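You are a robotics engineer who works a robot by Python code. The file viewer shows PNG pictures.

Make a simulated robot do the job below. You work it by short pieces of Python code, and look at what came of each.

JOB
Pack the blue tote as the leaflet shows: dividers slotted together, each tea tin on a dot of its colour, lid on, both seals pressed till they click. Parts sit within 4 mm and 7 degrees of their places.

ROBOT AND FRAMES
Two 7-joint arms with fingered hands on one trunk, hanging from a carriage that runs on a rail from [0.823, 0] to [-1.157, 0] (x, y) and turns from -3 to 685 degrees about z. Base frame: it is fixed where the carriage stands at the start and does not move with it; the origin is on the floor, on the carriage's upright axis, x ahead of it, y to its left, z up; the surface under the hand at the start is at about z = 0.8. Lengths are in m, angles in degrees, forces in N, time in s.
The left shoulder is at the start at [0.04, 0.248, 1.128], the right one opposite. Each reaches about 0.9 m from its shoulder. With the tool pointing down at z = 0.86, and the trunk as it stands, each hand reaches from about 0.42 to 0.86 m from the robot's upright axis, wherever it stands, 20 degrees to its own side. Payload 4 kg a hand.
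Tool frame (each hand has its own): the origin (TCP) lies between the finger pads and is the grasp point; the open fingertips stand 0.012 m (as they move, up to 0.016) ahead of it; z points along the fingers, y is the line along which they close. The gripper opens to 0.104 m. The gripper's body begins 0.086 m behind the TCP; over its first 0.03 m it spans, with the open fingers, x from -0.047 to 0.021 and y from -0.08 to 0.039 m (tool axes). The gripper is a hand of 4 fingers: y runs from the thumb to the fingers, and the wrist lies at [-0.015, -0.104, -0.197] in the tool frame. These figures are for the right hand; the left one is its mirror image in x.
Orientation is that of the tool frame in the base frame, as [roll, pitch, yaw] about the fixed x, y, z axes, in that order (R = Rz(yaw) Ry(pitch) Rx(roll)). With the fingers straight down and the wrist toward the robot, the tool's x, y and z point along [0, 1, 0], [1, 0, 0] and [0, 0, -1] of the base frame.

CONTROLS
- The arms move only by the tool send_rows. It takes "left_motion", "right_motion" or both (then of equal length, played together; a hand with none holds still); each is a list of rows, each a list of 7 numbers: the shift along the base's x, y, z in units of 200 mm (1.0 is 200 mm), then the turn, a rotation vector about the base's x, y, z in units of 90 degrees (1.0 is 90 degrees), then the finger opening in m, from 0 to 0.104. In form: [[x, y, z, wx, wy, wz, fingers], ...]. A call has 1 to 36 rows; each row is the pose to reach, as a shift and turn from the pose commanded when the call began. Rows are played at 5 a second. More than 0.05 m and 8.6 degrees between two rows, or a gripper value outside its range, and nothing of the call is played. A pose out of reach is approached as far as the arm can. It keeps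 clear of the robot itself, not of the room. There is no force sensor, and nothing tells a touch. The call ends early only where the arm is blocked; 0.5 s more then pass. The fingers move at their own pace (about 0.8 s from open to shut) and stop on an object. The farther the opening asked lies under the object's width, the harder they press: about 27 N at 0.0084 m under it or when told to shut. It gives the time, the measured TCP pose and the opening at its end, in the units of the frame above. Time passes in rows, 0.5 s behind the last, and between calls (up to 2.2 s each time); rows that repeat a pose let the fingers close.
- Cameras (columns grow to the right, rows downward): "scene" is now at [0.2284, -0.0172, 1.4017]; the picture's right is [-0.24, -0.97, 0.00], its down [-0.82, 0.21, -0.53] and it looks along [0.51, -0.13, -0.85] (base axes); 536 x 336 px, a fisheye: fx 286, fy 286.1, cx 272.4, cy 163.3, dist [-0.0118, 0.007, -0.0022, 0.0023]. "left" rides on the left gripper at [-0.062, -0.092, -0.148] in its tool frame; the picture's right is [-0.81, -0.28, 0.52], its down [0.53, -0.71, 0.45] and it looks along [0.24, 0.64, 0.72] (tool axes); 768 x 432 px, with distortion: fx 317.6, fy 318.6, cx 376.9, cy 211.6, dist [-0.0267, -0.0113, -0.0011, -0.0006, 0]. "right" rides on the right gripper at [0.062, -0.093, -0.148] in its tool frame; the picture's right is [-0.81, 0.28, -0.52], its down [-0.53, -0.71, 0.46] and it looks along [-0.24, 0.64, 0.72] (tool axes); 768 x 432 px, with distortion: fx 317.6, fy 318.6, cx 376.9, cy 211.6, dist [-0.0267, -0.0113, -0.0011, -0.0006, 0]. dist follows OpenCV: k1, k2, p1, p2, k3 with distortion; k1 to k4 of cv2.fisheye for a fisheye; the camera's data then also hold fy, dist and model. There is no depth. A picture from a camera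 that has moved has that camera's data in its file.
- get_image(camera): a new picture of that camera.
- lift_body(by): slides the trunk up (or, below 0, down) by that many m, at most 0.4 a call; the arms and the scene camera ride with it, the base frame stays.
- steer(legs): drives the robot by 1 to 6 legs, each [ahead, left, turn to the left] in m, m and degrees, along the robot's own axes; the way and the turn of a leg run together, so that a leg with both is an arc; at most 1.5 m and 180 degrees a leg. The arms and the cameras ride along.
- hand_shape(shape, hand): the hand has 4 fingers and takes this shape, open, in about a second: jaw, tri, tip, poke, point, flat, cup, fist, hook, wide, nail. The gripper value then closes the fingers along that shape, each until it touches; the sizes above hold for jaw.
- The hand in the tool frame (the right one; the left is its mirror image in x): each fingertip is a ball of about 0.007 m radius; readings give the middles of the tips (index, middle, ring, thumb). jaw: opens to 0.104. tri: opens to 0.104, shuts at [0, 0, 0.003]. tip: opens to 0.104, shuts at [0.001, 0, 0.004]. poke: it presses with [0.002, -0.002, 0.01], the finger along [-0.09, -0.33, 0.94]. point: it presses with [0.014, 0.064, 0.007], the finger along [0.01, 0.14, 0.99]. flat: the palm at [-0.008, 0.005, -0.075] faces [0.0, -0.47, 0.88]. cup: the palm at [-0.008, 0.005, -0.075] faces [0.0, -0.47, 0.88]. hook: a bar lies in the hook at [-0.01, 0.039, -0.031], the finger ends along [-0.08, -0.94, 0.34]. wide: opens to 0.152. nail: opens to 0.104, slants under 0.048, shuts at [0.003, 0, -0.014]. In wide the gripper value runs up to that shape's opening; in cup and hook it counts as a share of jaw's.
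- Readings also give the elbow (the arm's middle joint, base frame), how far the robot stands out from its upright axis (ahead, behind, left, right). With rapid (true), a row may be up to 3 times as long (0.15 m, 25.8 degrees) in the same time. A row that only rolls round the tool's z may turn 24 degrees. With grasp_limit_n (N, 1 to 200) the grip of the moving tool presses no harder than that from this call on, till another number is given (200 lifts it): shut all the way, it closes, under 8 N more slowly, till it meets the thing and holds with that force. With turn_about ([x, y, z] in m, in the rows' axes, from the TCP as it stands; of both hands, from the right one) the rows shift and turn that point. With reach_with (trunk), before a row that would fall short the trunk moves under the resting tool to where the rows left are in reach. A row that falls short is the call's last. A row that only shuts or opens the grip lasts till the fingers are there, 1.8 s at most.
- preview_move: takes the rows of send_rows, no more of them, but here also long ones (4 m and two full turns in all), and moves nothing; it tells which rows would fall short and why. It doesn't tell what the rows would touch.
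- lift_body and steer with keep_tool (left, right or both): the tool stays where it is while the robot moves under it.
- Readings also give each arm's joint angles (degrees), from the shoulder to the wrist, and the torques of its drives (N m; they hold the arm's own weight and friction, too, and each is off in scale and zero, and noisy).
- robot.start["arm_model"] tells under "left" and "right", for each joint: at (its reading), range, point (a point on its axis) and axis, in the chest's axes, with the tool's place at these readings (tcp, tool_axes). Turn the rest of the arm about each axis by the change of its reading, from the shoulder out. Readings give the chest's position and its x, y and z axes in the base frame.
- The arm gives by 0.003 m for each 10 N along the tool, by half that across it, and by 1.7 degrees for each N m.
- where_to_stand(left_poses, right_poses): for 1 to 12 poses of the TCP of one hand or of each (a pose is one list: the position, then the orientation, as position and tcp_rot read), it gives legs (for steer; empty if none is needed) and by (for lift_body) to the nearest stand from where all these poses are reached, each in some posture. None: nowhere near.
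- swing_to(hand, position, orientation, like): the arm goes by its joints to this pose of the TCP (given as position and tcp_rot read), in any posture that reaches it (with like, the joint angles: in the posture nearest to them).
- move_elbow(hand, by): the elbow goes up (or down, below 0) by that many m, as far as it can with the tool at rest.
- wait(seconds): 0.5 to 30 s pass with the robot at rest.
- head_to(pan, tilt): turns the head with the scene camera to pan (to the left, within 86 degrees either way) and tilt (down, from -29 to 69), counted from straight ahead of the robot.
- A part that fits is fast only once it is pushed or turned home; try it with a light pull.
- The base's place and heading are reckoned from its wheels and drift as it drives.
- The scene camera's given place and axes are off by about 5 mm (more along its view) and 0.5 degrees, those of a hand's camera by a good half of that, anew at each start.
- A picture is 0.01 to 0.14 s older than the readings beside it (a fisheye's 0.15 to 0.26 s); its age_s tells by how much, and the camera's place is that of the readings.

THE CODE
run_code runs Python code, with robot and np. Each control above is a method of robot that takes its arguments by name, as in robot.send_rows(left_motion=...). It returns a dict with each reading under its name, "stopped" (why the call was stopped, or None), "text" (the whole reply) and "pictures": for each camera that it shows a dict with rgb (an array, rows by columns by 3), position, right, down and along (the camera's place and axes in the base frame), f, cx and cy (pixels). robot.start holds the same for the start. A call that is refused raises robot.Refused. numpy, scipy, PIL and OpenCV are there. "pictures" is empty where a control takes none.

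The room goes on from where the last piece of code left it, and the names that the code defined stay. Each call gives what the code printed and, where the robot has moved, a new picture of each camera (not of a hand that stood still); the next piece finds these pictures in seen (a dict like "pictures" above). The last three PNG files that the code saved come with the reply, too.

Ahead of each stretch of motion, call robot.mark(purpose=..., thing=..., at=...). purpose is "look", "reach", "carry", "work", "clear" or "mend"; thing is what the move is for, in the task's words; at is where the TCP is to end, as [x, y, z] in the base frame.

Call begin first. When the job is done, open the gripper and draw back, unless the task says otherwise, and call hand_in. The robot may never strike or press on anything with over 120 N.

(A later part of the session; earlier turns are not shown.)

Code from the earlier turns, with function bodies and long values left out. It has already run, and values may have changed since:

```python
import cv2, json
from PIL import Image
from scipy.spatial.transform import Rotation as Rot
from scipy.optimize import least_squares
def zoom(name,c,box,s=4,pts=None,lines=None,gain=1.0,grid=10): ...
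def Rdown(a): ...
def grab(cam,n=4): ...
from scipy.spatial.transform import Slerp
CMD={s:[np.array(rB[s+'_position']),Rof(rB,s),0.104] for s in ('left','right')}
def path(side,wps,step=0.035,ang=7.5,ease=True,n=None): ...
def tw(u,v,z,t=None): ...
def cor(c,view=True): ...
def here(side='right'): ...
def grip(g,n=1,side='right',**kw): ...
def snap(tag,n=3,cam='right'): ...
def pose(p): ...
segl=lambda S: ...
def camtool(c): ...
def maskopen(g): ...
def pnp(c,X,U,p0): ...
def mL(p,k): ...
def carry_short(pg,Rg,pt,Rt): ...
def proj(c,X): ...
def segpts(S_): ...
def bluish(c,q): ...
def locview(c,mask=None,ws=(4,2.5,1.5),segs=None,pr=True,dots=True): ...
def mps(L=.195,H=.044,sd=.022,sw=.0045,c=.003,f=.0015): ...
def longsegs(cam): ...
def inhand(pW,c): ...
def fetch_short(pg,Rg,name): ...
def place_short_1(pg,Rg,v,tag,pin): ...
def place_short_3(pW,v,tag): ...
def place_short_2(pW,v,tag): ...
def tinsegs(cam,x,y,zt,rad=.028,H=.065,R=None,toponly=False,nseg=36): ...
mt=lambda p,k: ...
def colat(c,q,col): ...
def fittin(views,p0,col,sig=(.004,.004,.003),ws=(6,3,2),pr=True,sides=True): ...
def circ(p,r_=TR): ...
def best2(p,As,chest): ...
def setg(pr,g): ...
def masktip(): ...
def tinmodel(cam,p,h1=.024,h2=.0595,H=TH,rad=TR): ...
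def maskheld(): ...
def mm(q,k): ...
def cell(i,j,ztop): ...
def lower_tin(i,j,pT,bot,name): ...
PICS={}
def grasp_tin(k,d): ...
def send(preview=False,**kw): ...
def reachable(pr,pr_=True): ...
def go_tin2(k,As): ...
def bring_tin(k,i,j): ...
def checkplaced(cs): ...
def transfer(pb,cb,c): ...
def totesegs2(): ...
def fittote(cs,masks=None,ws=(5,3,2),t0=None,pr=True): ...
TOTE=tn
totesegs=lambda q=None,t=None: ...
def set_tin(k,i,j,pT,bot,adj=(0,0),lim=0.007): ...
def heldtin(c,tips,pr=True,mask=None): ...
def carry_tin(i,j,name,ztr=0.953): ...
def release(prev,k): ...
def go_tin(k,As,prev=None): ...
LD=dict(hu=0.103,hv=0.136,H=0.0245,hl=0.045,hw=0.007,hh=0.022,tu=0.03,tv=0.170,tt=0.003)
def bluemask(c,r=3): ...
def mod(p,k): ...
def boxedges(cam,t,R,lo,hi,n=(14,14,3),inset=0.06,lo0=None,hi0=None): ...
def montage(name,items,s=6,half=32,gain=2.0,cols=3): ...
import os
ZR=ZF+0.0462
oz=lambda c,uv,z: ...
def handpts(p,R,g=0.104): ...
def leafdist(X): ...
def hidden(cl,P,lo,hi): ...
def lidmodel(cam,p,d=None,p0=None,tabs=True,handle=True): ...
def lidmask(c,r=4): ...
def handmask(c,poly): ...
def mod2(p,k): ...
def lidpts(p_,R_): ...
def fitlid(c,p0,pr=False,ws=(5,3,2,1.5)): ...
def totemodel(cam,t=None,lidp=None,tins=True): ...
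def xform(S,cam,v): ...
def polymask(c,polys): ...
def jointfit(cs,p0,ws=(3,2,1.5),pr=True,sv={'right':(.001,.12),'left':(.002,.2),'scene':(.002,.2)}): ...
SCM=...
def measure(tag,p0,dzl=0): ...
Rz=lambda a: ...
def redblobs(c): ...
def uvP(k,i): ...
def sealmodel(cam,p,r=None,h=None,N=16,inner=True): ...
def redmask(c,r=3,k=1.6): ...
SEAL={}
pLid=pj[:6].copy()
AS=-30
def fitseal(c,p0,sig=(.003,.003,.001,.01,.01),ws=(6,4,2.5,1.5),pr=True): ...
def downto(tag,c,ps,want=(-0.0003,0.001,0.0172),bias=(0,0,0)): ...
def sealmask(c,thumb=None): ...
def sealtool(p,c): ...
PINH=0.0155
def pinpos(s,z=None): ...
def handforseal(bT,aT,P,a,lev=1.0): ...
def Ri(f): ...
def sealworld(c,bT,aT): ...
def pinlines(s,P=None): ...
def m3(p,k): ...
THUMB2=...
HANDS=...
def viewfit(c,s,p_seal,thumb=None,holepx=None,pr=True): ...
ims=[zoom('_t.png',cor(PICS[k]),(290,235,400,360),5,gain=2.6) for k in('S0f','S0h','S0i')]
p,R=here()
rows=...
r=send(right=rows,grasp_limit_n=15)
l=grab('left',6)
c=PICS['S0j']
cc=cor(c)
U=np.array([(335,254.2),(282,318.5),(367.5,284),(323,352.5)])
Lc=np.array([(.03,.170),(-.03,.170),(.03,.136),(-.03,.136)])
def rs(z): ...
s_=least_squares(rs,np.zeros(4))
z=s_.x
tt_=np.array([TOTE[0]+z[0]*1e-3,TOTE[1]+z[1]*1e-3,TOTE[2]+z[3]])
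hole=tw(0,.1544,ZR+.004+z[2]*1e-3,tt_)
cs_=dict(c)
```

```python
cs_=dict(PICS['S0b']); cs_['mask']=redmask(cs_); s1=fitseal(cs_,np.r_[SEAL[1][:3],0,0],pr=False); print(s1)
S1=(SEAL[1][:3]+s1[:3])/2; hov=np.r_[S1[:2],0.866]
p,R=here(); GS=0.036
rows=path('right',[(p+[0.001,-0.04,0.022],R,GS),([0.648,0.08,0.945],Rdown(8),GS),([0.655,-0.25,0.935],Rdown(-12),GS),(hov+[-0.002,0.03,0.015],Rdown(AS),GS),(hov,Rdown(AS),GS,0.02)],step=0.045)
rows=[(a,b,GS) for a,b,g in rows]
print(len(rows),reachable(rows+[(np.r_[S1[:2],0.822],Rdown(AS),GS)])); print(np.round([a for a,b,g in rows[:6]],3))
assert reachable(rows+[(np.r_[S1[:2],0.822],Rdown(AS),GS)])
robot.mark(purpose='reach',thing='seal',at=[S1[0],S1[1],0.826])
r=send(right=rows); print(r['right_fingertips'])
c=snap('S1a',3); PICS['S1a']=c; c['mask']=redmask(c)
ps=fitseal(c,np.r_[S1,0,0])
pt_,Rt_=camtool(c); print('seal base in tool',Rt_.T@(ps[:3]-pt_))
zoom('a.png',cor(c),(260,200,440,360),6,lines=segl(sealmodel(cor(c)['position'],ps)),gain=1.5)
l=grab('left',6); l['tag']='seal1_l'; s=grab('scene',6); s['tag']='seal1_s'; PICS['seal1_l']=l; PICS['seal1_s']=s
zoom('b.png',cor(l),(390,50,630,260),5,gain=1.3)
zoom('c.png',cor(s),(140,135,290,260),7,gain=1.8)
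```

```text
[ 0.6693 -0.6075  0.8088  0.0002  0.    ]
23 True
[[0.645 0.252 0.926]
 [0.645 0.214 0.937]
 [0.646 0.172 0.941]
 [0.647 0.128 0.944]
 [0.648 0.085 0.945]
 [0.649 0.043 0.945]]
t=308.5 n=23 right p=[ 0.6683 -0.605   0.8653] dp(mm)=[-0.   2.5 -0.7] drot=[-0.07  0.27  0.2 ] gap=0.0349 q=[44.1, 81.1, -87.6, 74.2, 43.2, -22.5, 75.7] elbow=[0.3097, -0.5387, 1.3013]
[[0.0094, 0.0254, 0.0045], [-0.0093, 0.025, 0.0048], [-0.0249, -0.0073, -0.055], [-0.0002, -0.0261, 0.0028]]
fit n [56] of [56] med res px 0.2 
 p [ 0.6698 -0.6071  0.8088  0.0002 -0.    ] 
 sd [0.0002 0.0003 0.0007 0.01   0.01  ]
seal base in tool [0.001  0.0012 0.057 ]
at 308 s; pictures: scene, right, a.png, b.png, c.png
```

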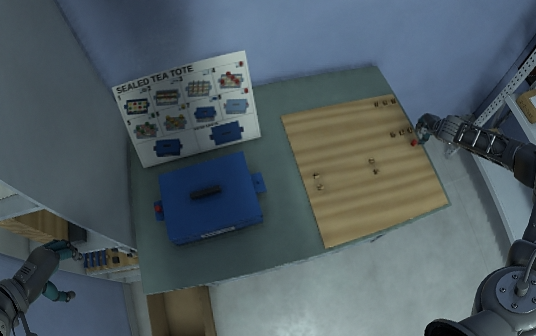

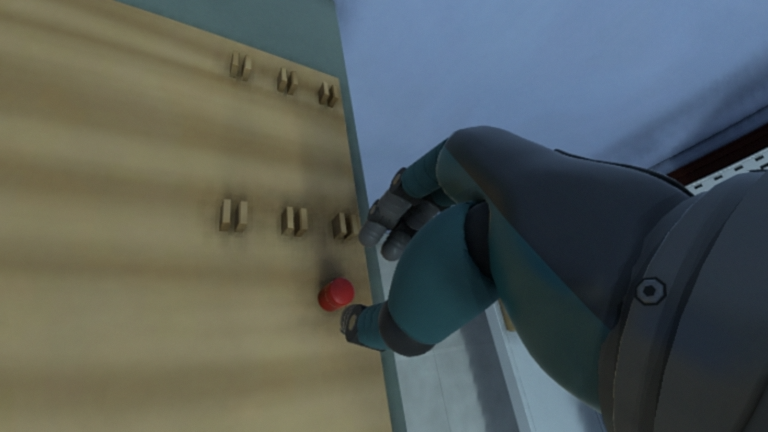

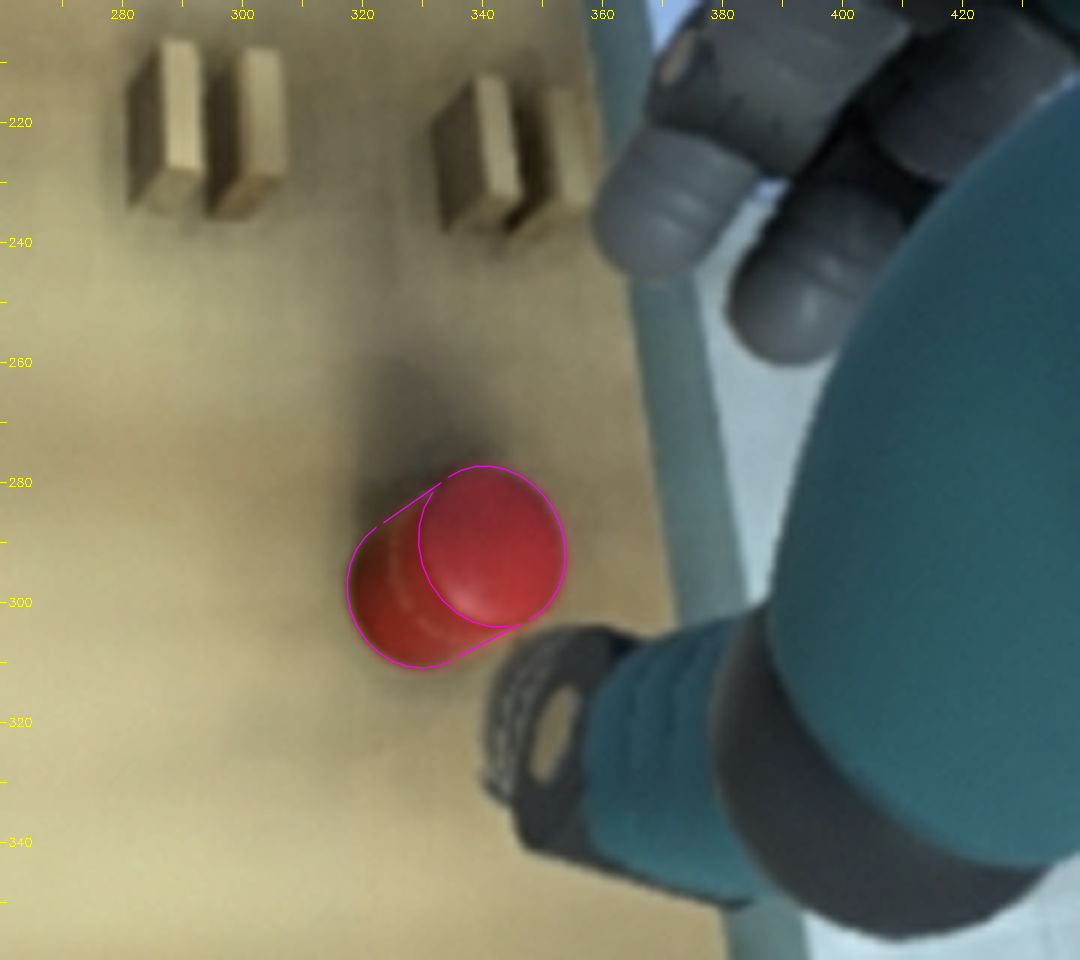

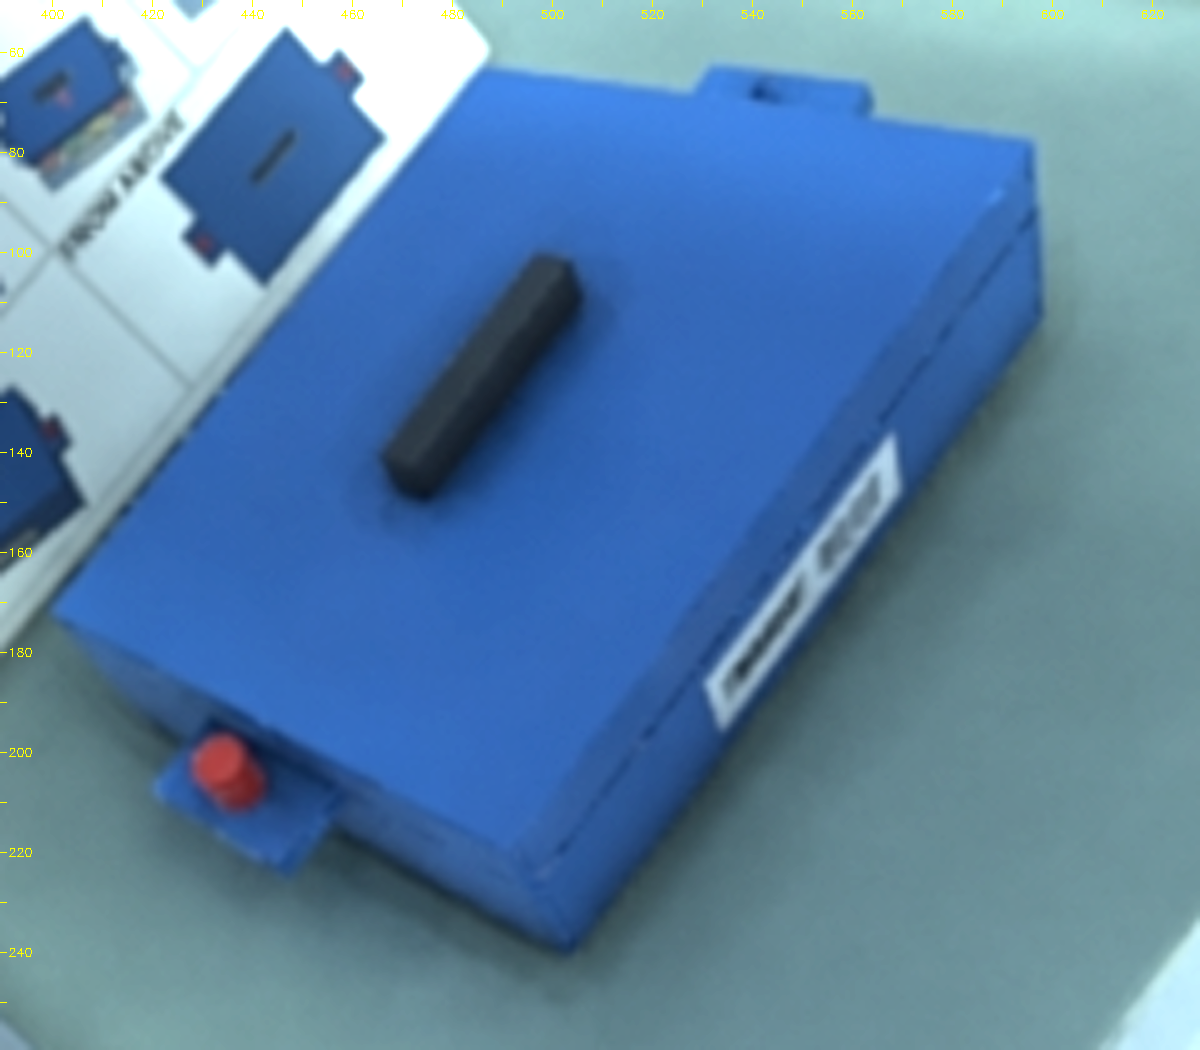

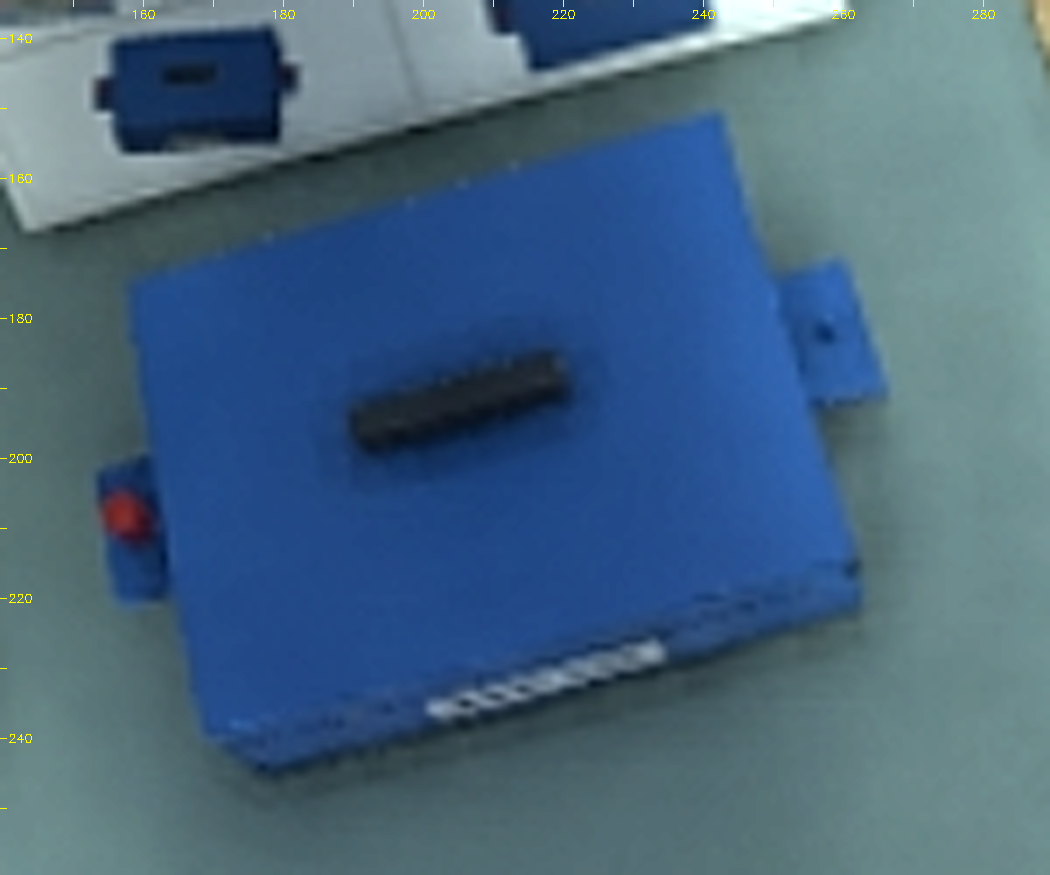

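```python
cc=cor(c); pt_,Rt_=camtool(c)
for nm,uv,z in (('foot top a',(341,233),0.827),('foot top b',(346.5,232.5),0.827),('foot top c',(354,235),0.827),('foot base a',(333.5,238),0.8088),('foot base b',(346,239.5),0.8088),('foot2 top',(307,229),0.827)):
    P=oz(cc,uv,z); print(nm,np.round(P,4),np.round(Rt_.T@(P-ps[:3])*1000,1))
# where the tote is now, from the two fixed views
def totenow(l,s):
    out=[]
    for cam in (l,s):
        cam=dict(cam); cam['mask']=lidmask(cam,3)
        if cam['name']=='scene': cam['mask']|=handmask(cam,SCM[1])
        else: cam['mask']|=handmask(cam,[(380,20),(470,20),(470,80),(440,112),(400,150),(380,150)])
        q=efitq([(cor(cam),cam)],lambda q,k:lidmodel(cor(cam)['position'],np.r_[q[:2],ZR,0,0,q[2]],None,pLid),np.r_[pLid[:2],pLid[5]],[.004,.004,1],ws=(3,2,1.5),thr=3,pr=False); out.append(q)
    return np.array(out)
t_a=totenow(PICS['lidon_l'],PICS['lidon_s']); t_b=totenow(PICS['seal1_l'],PICS['seal1_s']); print(np.round((t_b-t_a)*[1000,1000,1],2)); print(t_a)
```

```text
foot top a [ 0.7111 -0.6125  0.827 ] [ 15.9  38.4 -18.4]
foot top b [ 0.7118 -0.617   0.827 ] [ 12.3  41.3 -18.4]
foot top c [ 0.7103 -0.6229  0.827 ] [  6.4  42.9 -18.4]
foot base a [ 0.7151 -0.6155  0.8088] [15.3 43.4 -0.2]
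foot base b [ 0.7146 -0.6261  0.8088] [ 5.8 48.3 -0.2]
foot2 top [ 0.7121 -0.5872  0.827 ] [ 38.2  26.6 -18.4]
[[ 0.95  0.29 -0.5 ]
 [ 1.18  0.49 -0.3 ]]
[[0.6519 0.1171 2.989 ]
 [0.6498 0.1186 2.8245]]
at 308 s; pictures: none, as the robot has not moved
```

```python
CMD['right'][2]=0.031
c,ps=downto('S1b',c,ps,want=(-0.0002,-0.0002,0.0178),bias=(0,0,0.0008))
```

```text
move [  1.7   0.3 -38.5]
t=309.9 n=5 right p=[ 0.6692 -0.6055  0.8259] dp(mm)=[-0.8  1.7 -1.6] drot=[-0.07  0.27  0.2 ] gap=0.0311 q=[40.7, 75.2, -87.3, 66.8, 39.7, -19.2, 79.6] elbow=[0.3255, -0.526, 1.2753]
seal base in tool [-1.1  0.5 18. ] [[0.0091, 0.0231, 0.0054], [-0.009, 0.0221, 0.0041], [-0.0249, -0.0073, -0.055], [0.0001, -0.0237, 0.0021]]
at 310 s; pictures: scene, right, a.png
```

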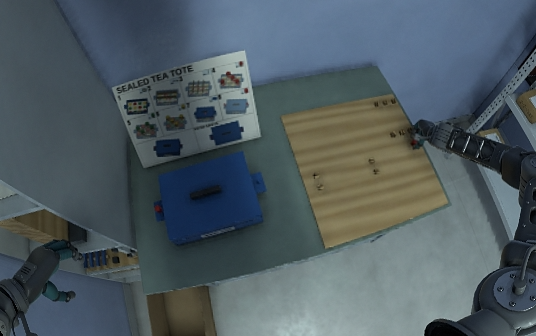

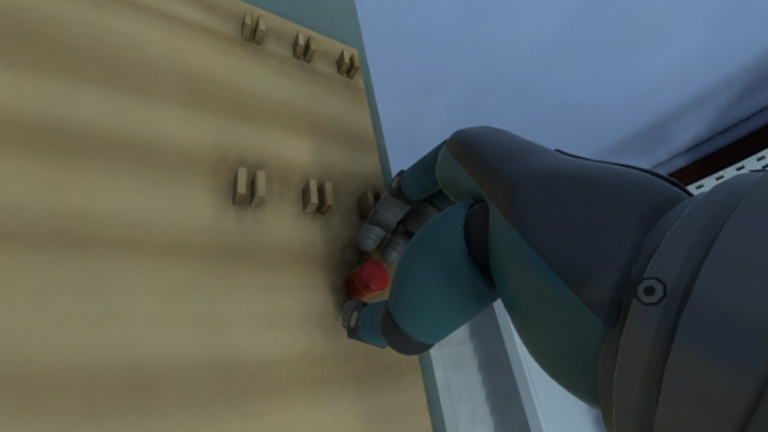

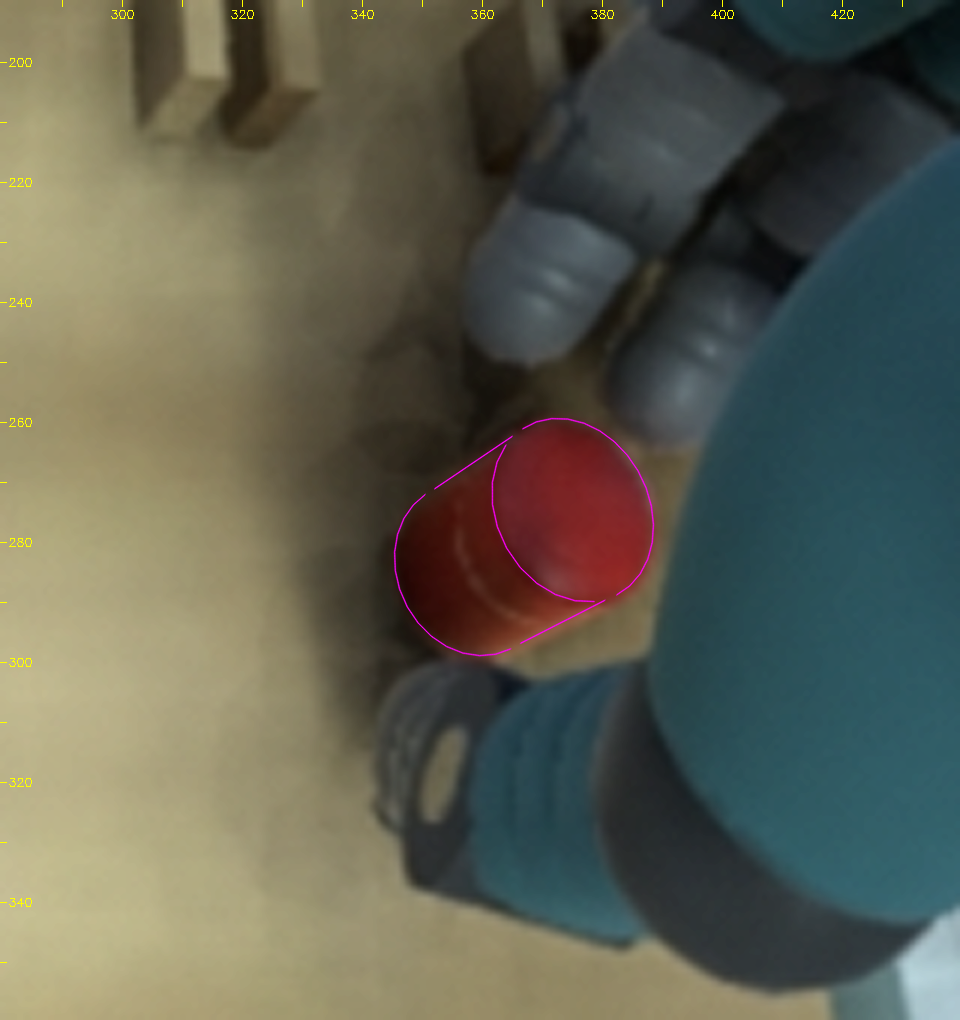

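```python
r=grip(0.0,grasp_limit_n=15); print(r['right_fingertips'])
c=snap('S1c',3); PICS['S1c']=c; c['mask']=sealmask(c,THUMB2); R=here()[1]
q0=ps.copy(); q0[:3]-=R[:,1]*0.0015
pg=fitseal(c,q0,sig=(.003,.003,.0008,5,5),ws=(5,3,2,1.5))
bT,aT=sealtool(pg,c); print(np.round(bT*1000,1),np.round(np.degrees(aT[:2]),1))
zoom('a.png',cor(c),(320,240,410,320),10,lines=segl(sealmodel(cor(c)['position'],pg)),gain=1.8)
```

```text
t=311.2 n=1 right p=[ 0.6702 -0.6054  0.8274] dp(mm)=[ 0.2  1.8 -0.1] drot=[-0.07  0.27  0.2 ] gap=0.0102 q=[40.8, 75.3, -87.3, 66.9, 39.7, -19.3, 79.5] elbow=[0.3274, -0.5253, 1.2758]
[[0.0089, 0.009, 0.0037], [-0.009, 0.0108, 0.0051], [-0.0249, -0.0073, -0.055], [0.0005, -0.0181, 0.0027]]
fit n [31] of [56] med res px 0.2 
 p [ 0.6661 -0.6066  0.8078 -1.4943 -0.6282] 
 sd [0.0003 0.0004 0.0007 0.7968 1.0215]
[-1.  -2.2 18.9] [ 0.7 -1.6]
at 311 s; pictures: scene, right, a.png
```

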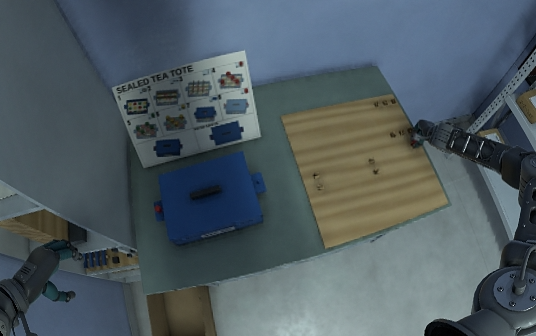

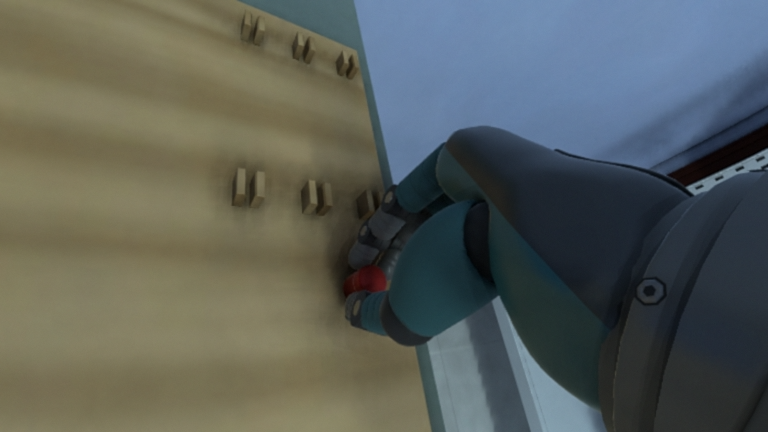

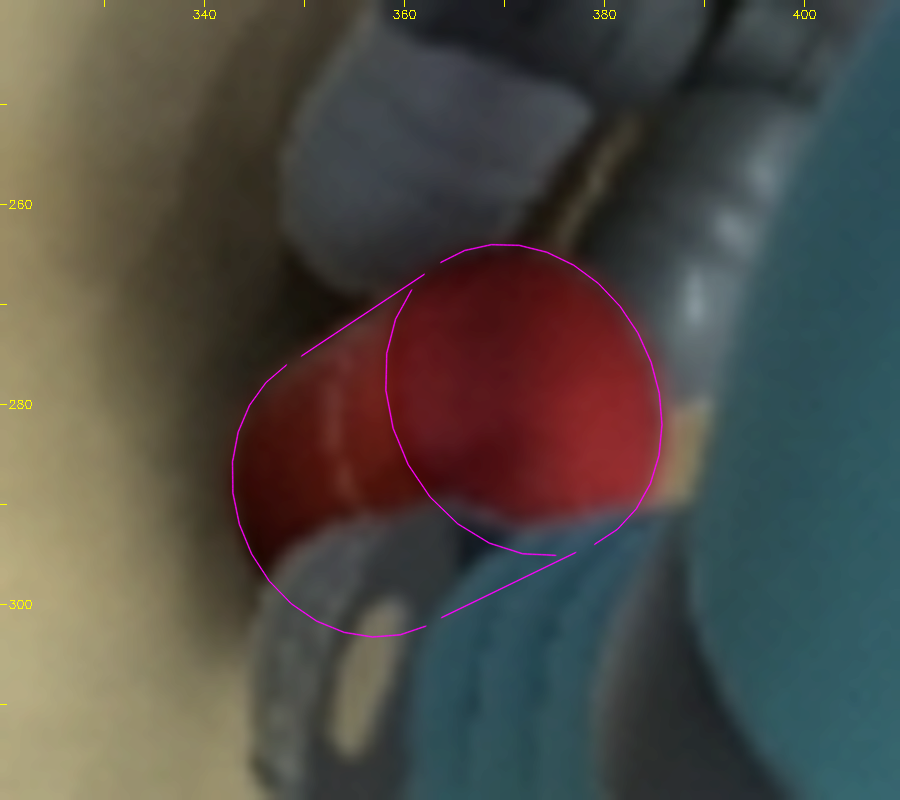

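```python
bT=np.array([-0.0003,-0.0013,0.0182]); aT=np.array([0,0,-1.])
P=tw(0,-0.1543,ZR+PINH)+[0.0007,0.0004,0]
ph,Rh=handforseal(bT,aT,P+[0,0,0.016],-9.5)
p,R=here()
def Ri(f): return Slerp([0,1],Rot.from_matrix([R,Rh]))(f).as_matrix()
rows=path('right',[(p+[0,0,0.012],R,0,0.012),(p+[-0.002,0.02,0.05],Ri(.03),0),([0.662,-0.33,0.918],Ri(.5),0),([0.659,-0.11,0.922],Ri(.95),0),(ph+[0,-0.008,0.009],Rh,0,0.028),(ph,Rh,0,0.012)],step=0.043)
print(len(rows),ph); assert reachable(rows+[(ph-[0,0,0.04],Rh,0)])
robot.mark(purpose='carry',thing='seal',at=list(ph-[0,0,0.028]))
r=send(right=rows); print(r['right_fingertips'])
c=snap('S1d',4); PICS['S1d']=c
pLid=np.r_[0.6503,0.1186,ZR,0,0,2.55]
pS,pl,hole=viewfit(c,-1,sealworld(c,bT,aT))
zoom('b.png',cor(c),(310,240,410,330),12,gain=2.2)
l=grab('left',6); l['tag']='S1dl'; PICS['S1dl']=l
zoom('c.png',cor(l),(500,20,600,100),10,gain=1.3)
```

```text
18 [ 0.6583 -0.0356  0.9008]
t=315.2 n=18 right p=[ 0.6571 -0.0369  0.8995] dp(mm)=[-1.2 -1.3 -1.3] drot=[-0.18  0.13  0.1 ] gap=0.0103 q=[51.5, 35.0, -85.1, 99.6, 18.1, -78.6, 93.8] elbow=[0.4506, -0.3579, 1.1853]
[[0.0082, 0.009, 0.0027], [-0.009, 0.0108, 0.0051], [-0.0246, -0.0038, -0.0662], [-0.0004, -0.015, 0.0023]]
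fit n [100] of [251] med res px 0.19 
 p [ 0.6512  0.1187  0.8528  0.0618 -0.0706  2.4177] 
 sd [0.0001 0.0001 0.0002 0.0884 0.0689 0.0601]
seal in tool [-1.1 -2.  18.2] [0.8 3.3] tilt [-0.4  3.6]
lid rel [2.9 0.5 1.7] hole [ 0.6577 -0.0356  0.8564] seal-hole mm [-2.2 -0.6 26.5]
at 315 s; pictures: scene, right, a.png, b.png, c.png
```

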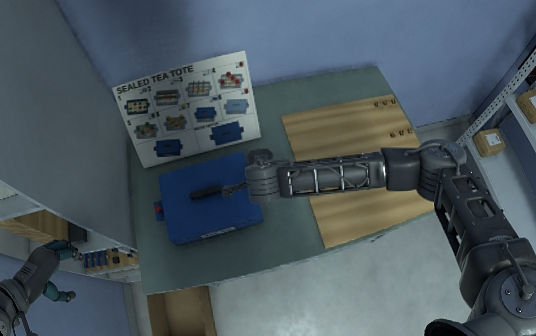

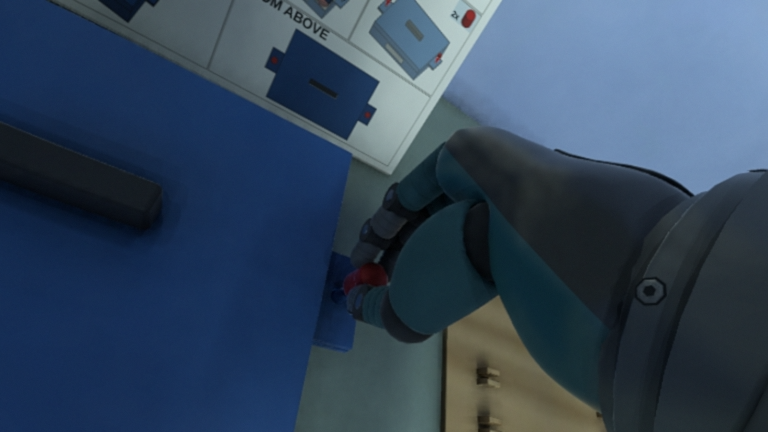

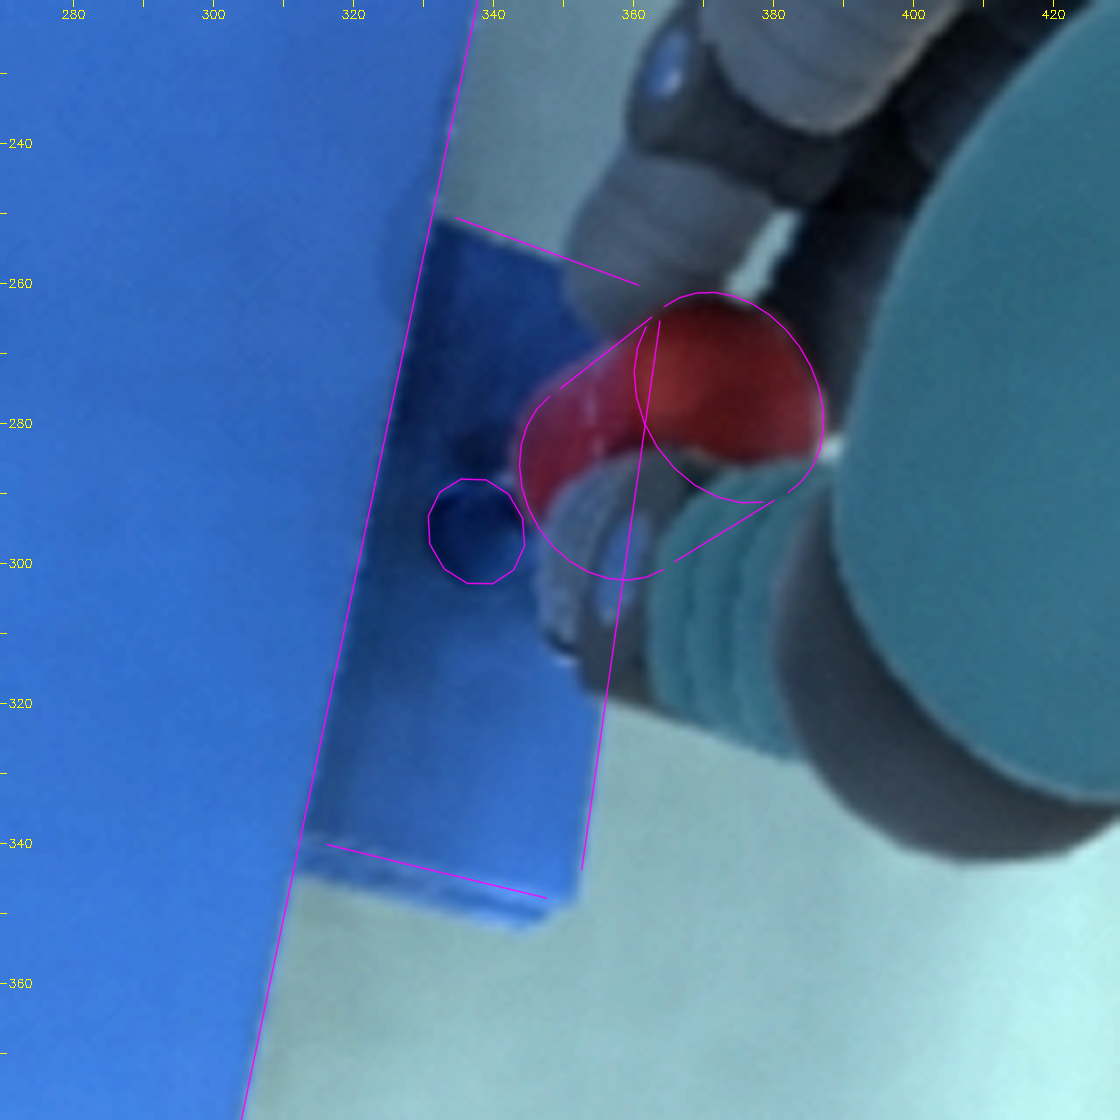

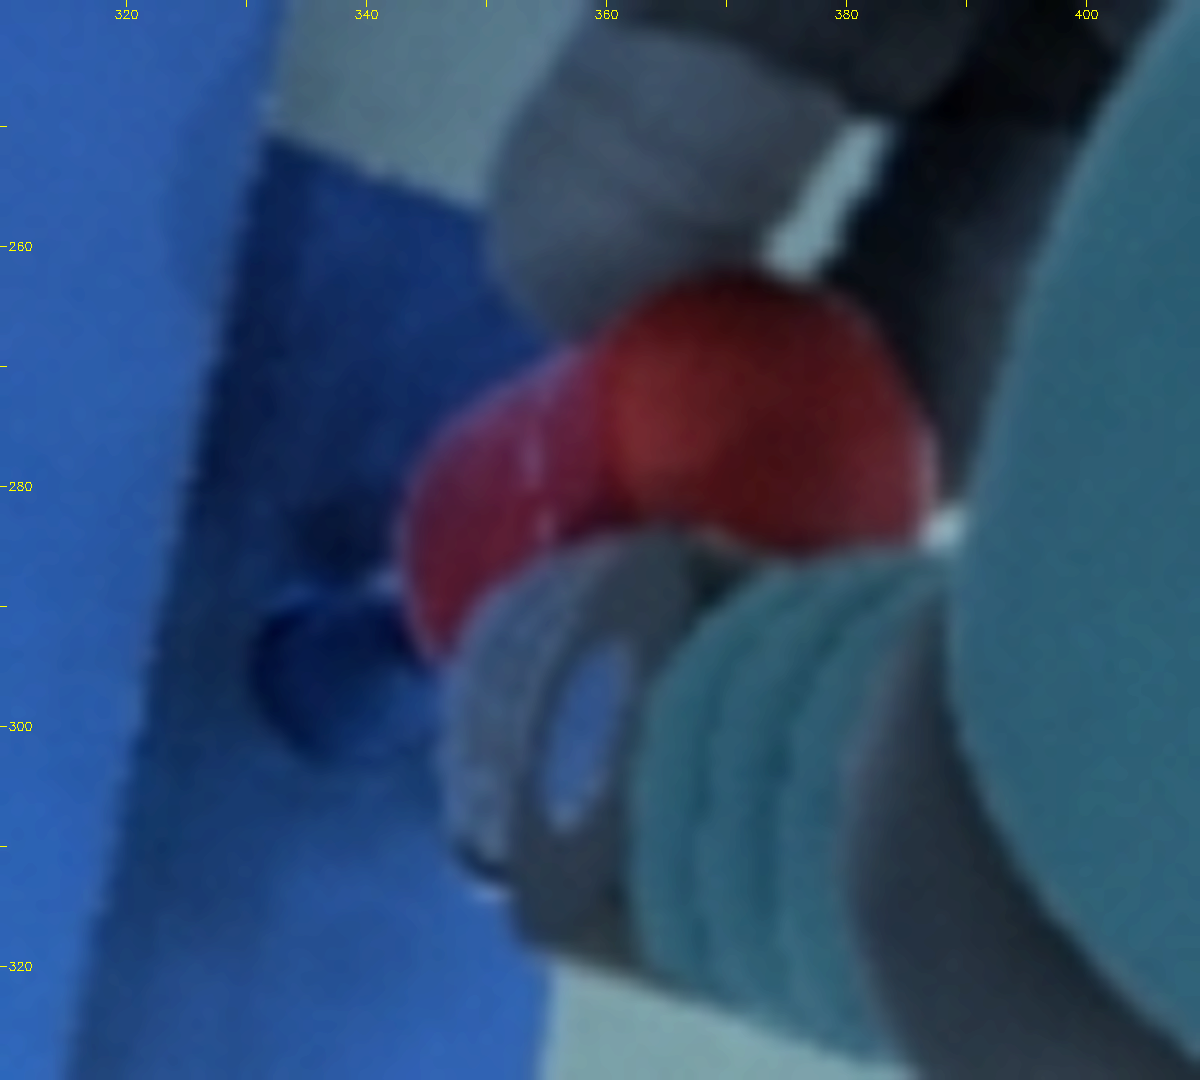

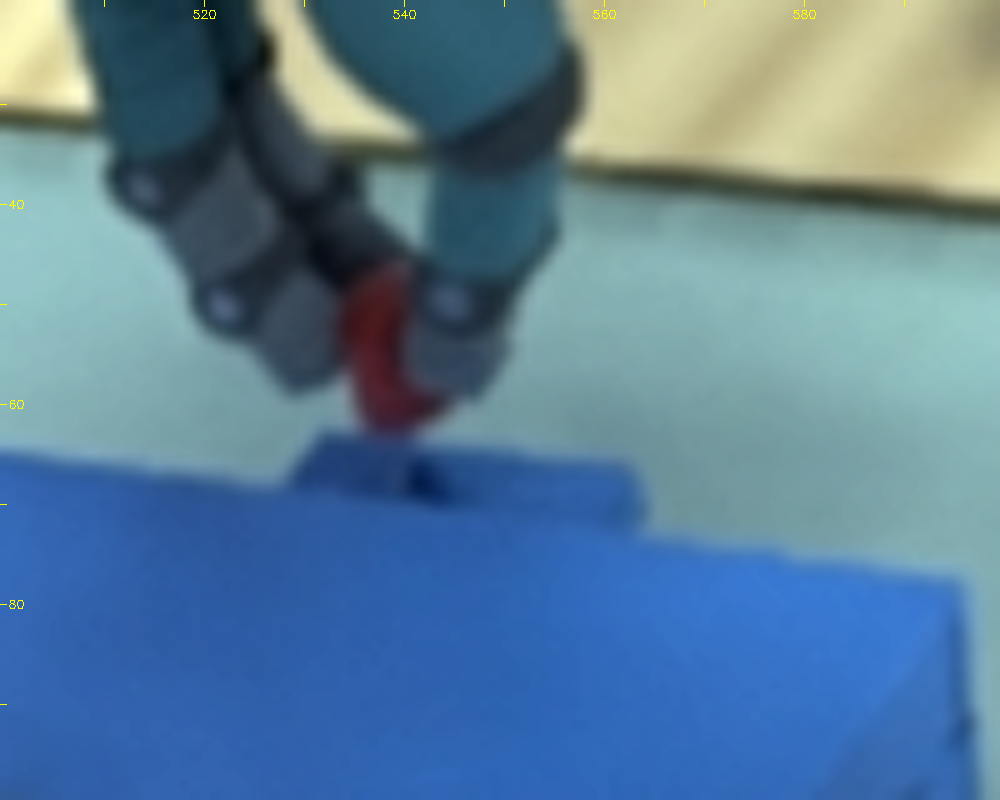

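```python
def redmask(c,r=3,k=1.6):
    im=np.asarray(c['rgb']).astype(float); m=(im[...,0]>k*im[...,1])&(im[...,0]>0.95*im[...,2])&(im[...,0]>18)
    m=cv2.morphologyEx(m.astype(np.uint8),cv2.MORPH_OPEN,np.ones((2,2),np.uint8))
    return ~(cv2.dilate(m,np.ones((2*r+1,2*r+1),np.uint8))>0)
THUMB3=[(343,330),(343,296),(349,287),(356,282.5),(365,281),(374,283.5),(386,282.5),(388.5,281),(389,270),(392,250),(440,200),(440,360)]
bT=np.array([0.0001,-0.0015,0.0177]); aT=np.array([-0.005,0.005,-1.])
pS,pl,hole=viewfit(c,-1,sealworld(c,bT,aT),thumb=THUMB3,holepx=(337.9,295.8))
e1=sealworld(c,bT,aT)[:3]-hole; e2=pS[:3]-hole; print(e1,e2)
e=(e1+e2)/2
p,R=here(); d_=np.r_[-0.8*e[:2],-(e[2]-0.0145)]; print(d_); assert np.abs(d_[:2]).max()<0.003
r=send(right=[(p+d_*[.7,.7,.3],R,0),(p+d_*[1,1,.75],R,0),(p+d_,R,0)]); print(r['right_fingertips'])
c=snap('S1e',4); PICS['S1e']=c
pS,pl,hole=viewfit(c,-1,sealworld(c,bT,aT),thumb=THUMB3); print('by first grip',(sealworld(c,bT,aT)[:3]-hole)*1000)
l=grab('left',6); l['tag']='S1el'; PICS['S1el']=l
zoom('c.png',cor(l),(510,30,580,90),14,gain=1.5)
```

```text
fit n [100] of [251] med res px 0.19 
 p [ 0.6512  0.1187  0.8528  0.0618 -0.0706  2.4177] 
 sd [0.0001 0.0001 0.0002 0.0884 0.0689 0.0601]
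seal in tool [ 0.3 -1.9 17.4] [-3.7  1.1] tilt [3.7 0.7]
lid rel [2.9 0.5 1.7] hole [ 0.6577 -0.0356  0.8564] seal-hole mm [-1.9  0.8 27.2]
pin foot by pixel [ 0.6575 -0.0358  0.8564] [-1.7  1.  27.2]
[-0.0015  0.0005  0.0269] [-0.0019  0.0008  0.0272]
[ 0.0014 -0.0005 -0.0126]
t=316.3 n=3 right p=[ 0.6605 -0.0364  0.8883] dp(mm)=[ 0.9 -0.3  0.1] drot=[-0.18  0.13  0.1 ] gap=0.0104 q=[50.6, 34.4, -85.3, 97.6, 17.2, -77.0, 93.9] elbow=[0.446, -0.3551, 1.1789]
[[0.0082, 0.009, 0.0027], [-0.0099, 0.0104, 0.0036], [-0.0246, -0.0038, -0.0662], [-0.0004, -0.015, 0.0023]]
fit n [74] of [251] med res px 0.15 
 p [ 0.6477  0.119   0.8552  0.2475 -0.6802  2.6316] 
 sd [0.0002 0.0001 0.0003 0.1034 0.1131 0.0548]
seal in tool [-1.5 -2.4 17. ] [3.1 1.2] tilt [-3.   1.8]
lid rel [-0.6  1.   4.2] hole [ 0.6547 -0.0352  0.8584] seal-hole mm [ 2.8 -2.6 13.4]
by first grip [ 3.9571 -1.1267 12.7112]
at 316 s; pictures: scene, right, a.png, c.png
```

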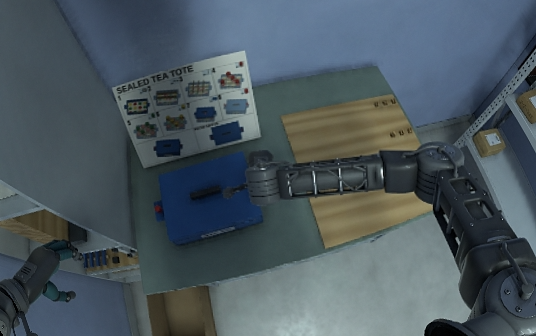

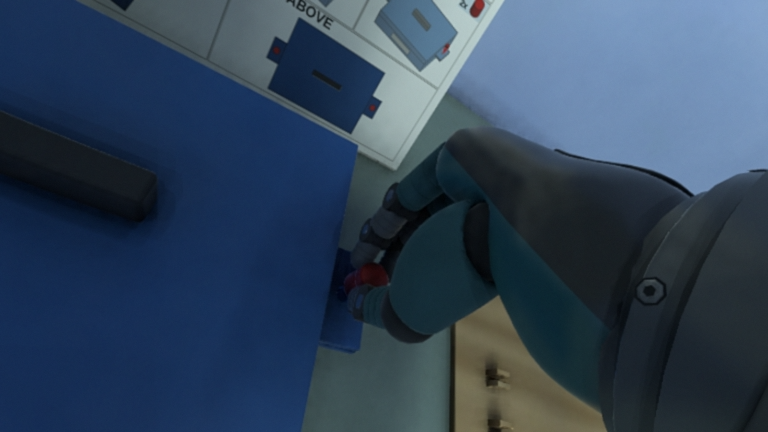

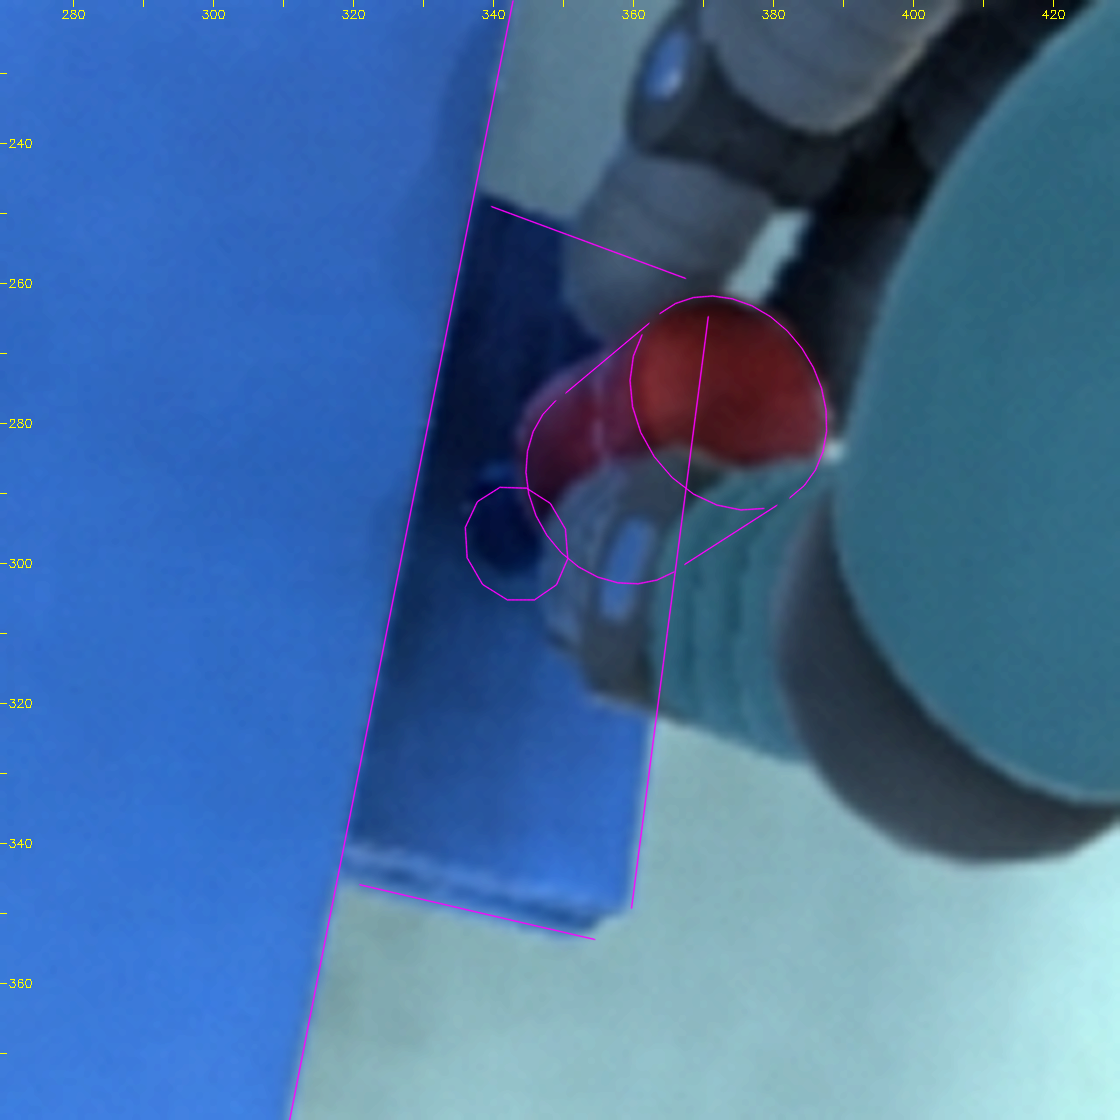

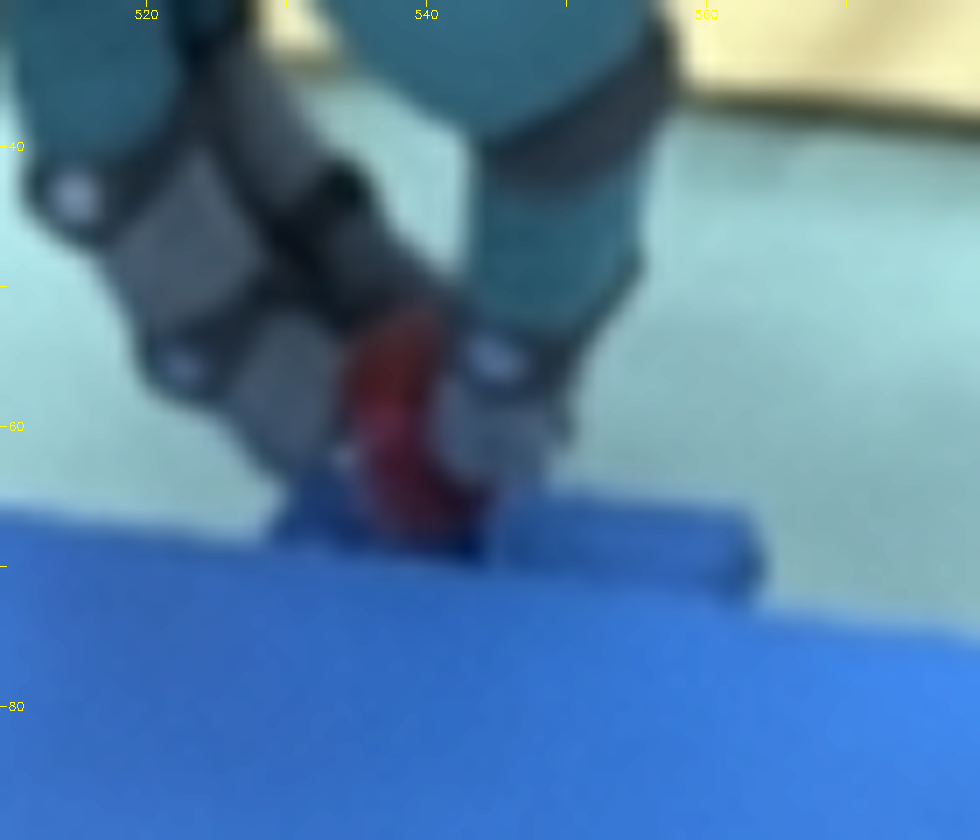

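```python
def lidfit2(c,p0,ws=(2,1.5)):
    cl_=dict(c); cl_['mask']=lidmask(c)|handmask(c,HANDS)|handmask(c,[(300,335),(375,335),(375,365),(300,365)])
    pl=efitq([(cor(c),cl_)],lambda q,k:lidmodel(cor(c)['position'],q,None,p0),p0,[.002,.002,.0012,.1,.1,.15],ws=ws,thr=2.5,pr=False)
    t,R_=pose(pl); return pl,t+R_@[0,-LD['hp'],LD['tt']]
pl_d,h_d=lidfit2(PICS['S1d'],np.array([0.6512,0.1187,0.8528,0,0,2.45]),ws=(3,2,1.5))
pl_e,h_e=lidfit2(c,pl_d,ws=(4,3,2,1.5))
for cc_,pl_,h_,px_ in ((PICS['S1d'],pl_d,h_d,(337.7,295.7)),(c,pl_e,h_e,(343.6,294.3))):
    sw=sealworld(cc_,bT,aT)[:3]; print(np.round(pl_,4),'seal-hole',np.round((sw-h_)*1000,1),'by pixel',np.round((sw-oz(cor(cc_),px_,h_[2]))*1000,1),'tool',camtool(cc_)[0])
zoom('a.png',cor(c),(300,235,400,360),9,lines=segl(sealmodel(cor(c)['position'],sealworld(c,bT,aT)))+segl(lidmodel(cor(c)['position'],pl_e)),gain=3)
```

```text
[ 0.6511  0.1187  0.8529  0.0558 -0.029   2.3966] seal-hole [-1.4  0.4 26.8] by pixel [-1.2  0.5 26.8] tool [ 0.6577 -0.0354  0.901 ]
[ 0.6513  0.1184  0.8529  0.1135 -0.0712  2.379 ] seal-hole [ 1.  -0.5 14.7] by pixel [ 1.4 -0.6 14.7] tool [ 0.6602 -0.0367  0.8888]
at 316 s; pictures: a.png
```

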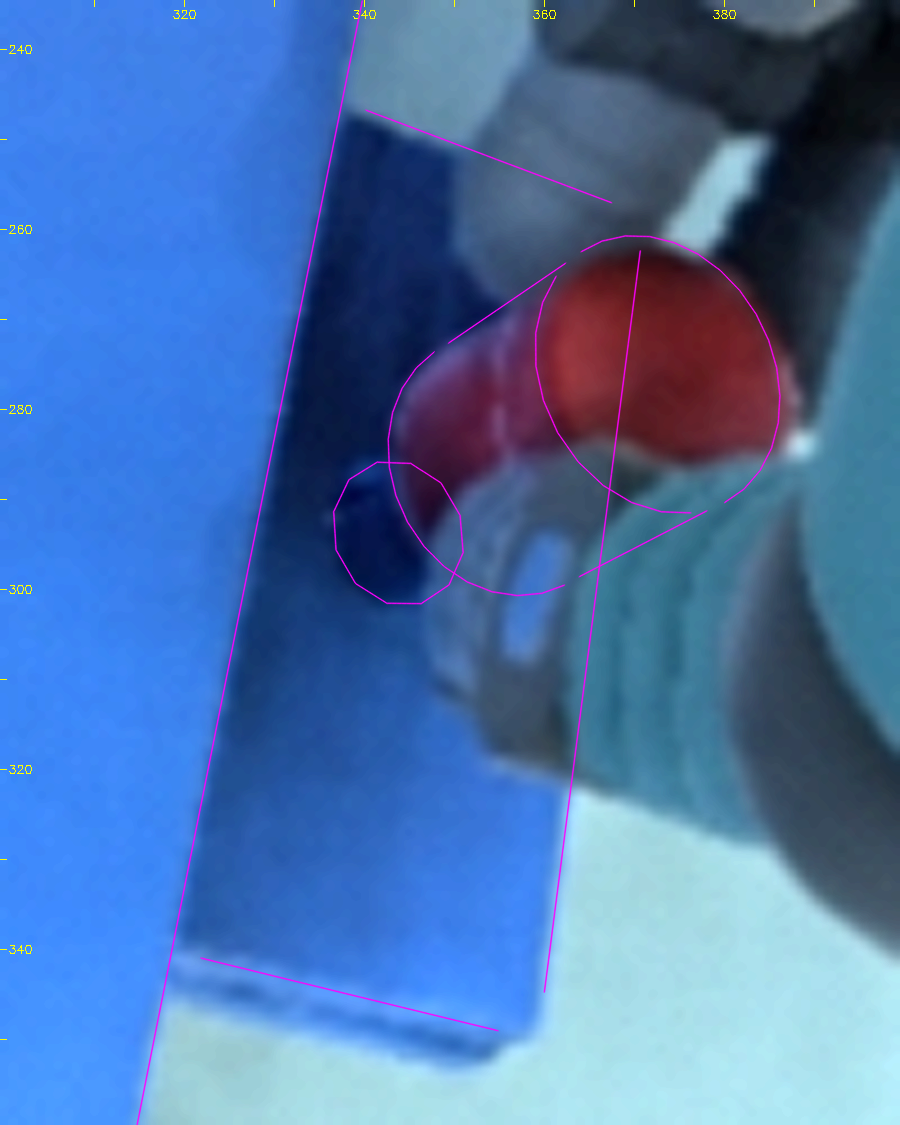

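```python
p,R=here(); d_=np.array([-0.0005,0.0005,0])
robot.mark(purpose='carry',thing='seal',at=list(p-[0,0,0.0145]))
r=send(right=[(p+d_+[0,0,-z],R,0) for z in (0.003,0.0065,0.010,0.013)]); print(r['right_fingertips'],r['right_joint torques'])
c=snap('S1f',4); PICS['S1f']=c
pl_f,h_f=lidfit2(c,pl_e,ws=(4,3,2,1.5)); print(pl_f,np.round((sealworld(c,bT,aT)[:3]-h_f)*1000,1))
zoom('a.png',cor(c),(300,235,400,360),9,lines=segl(sealmodel(cor(c)['position'],sealworld(c,bT,aT)))+segl(lidmodel(cor(c)['position'],pl_f)),gain=3)
```

```text
t=317.5 n=4 right p=[ 0.663  -0.0359  0.88  ] dp(mm)=[ 3.9 -0.3  4.8] drot=[-0.13 -0.18  0.1 ] gap=0.0115 q=[50.0, 34.0, -85.3, 96.4, 16.4, -76.2, 94.0] elbow=[0.444, -0.3543, 1.1773]
[[0.0087, 0.008, 0.0035], [-0.0077, 0.0122, 0.0037], [-0.0246, -0.0038, -0.0662], [-0.0031, -0.0137, 0.0018]] [9.41, 0.06, 4.22, 1.67, 0.36, 0.51, 0.05]
[ 0.6512  0.1183  0.8514  0.1178 -0.0051  2.3964] [ 3.7 -0.8  8.2]
at 317 s; pictures: scene, right, a.png
```

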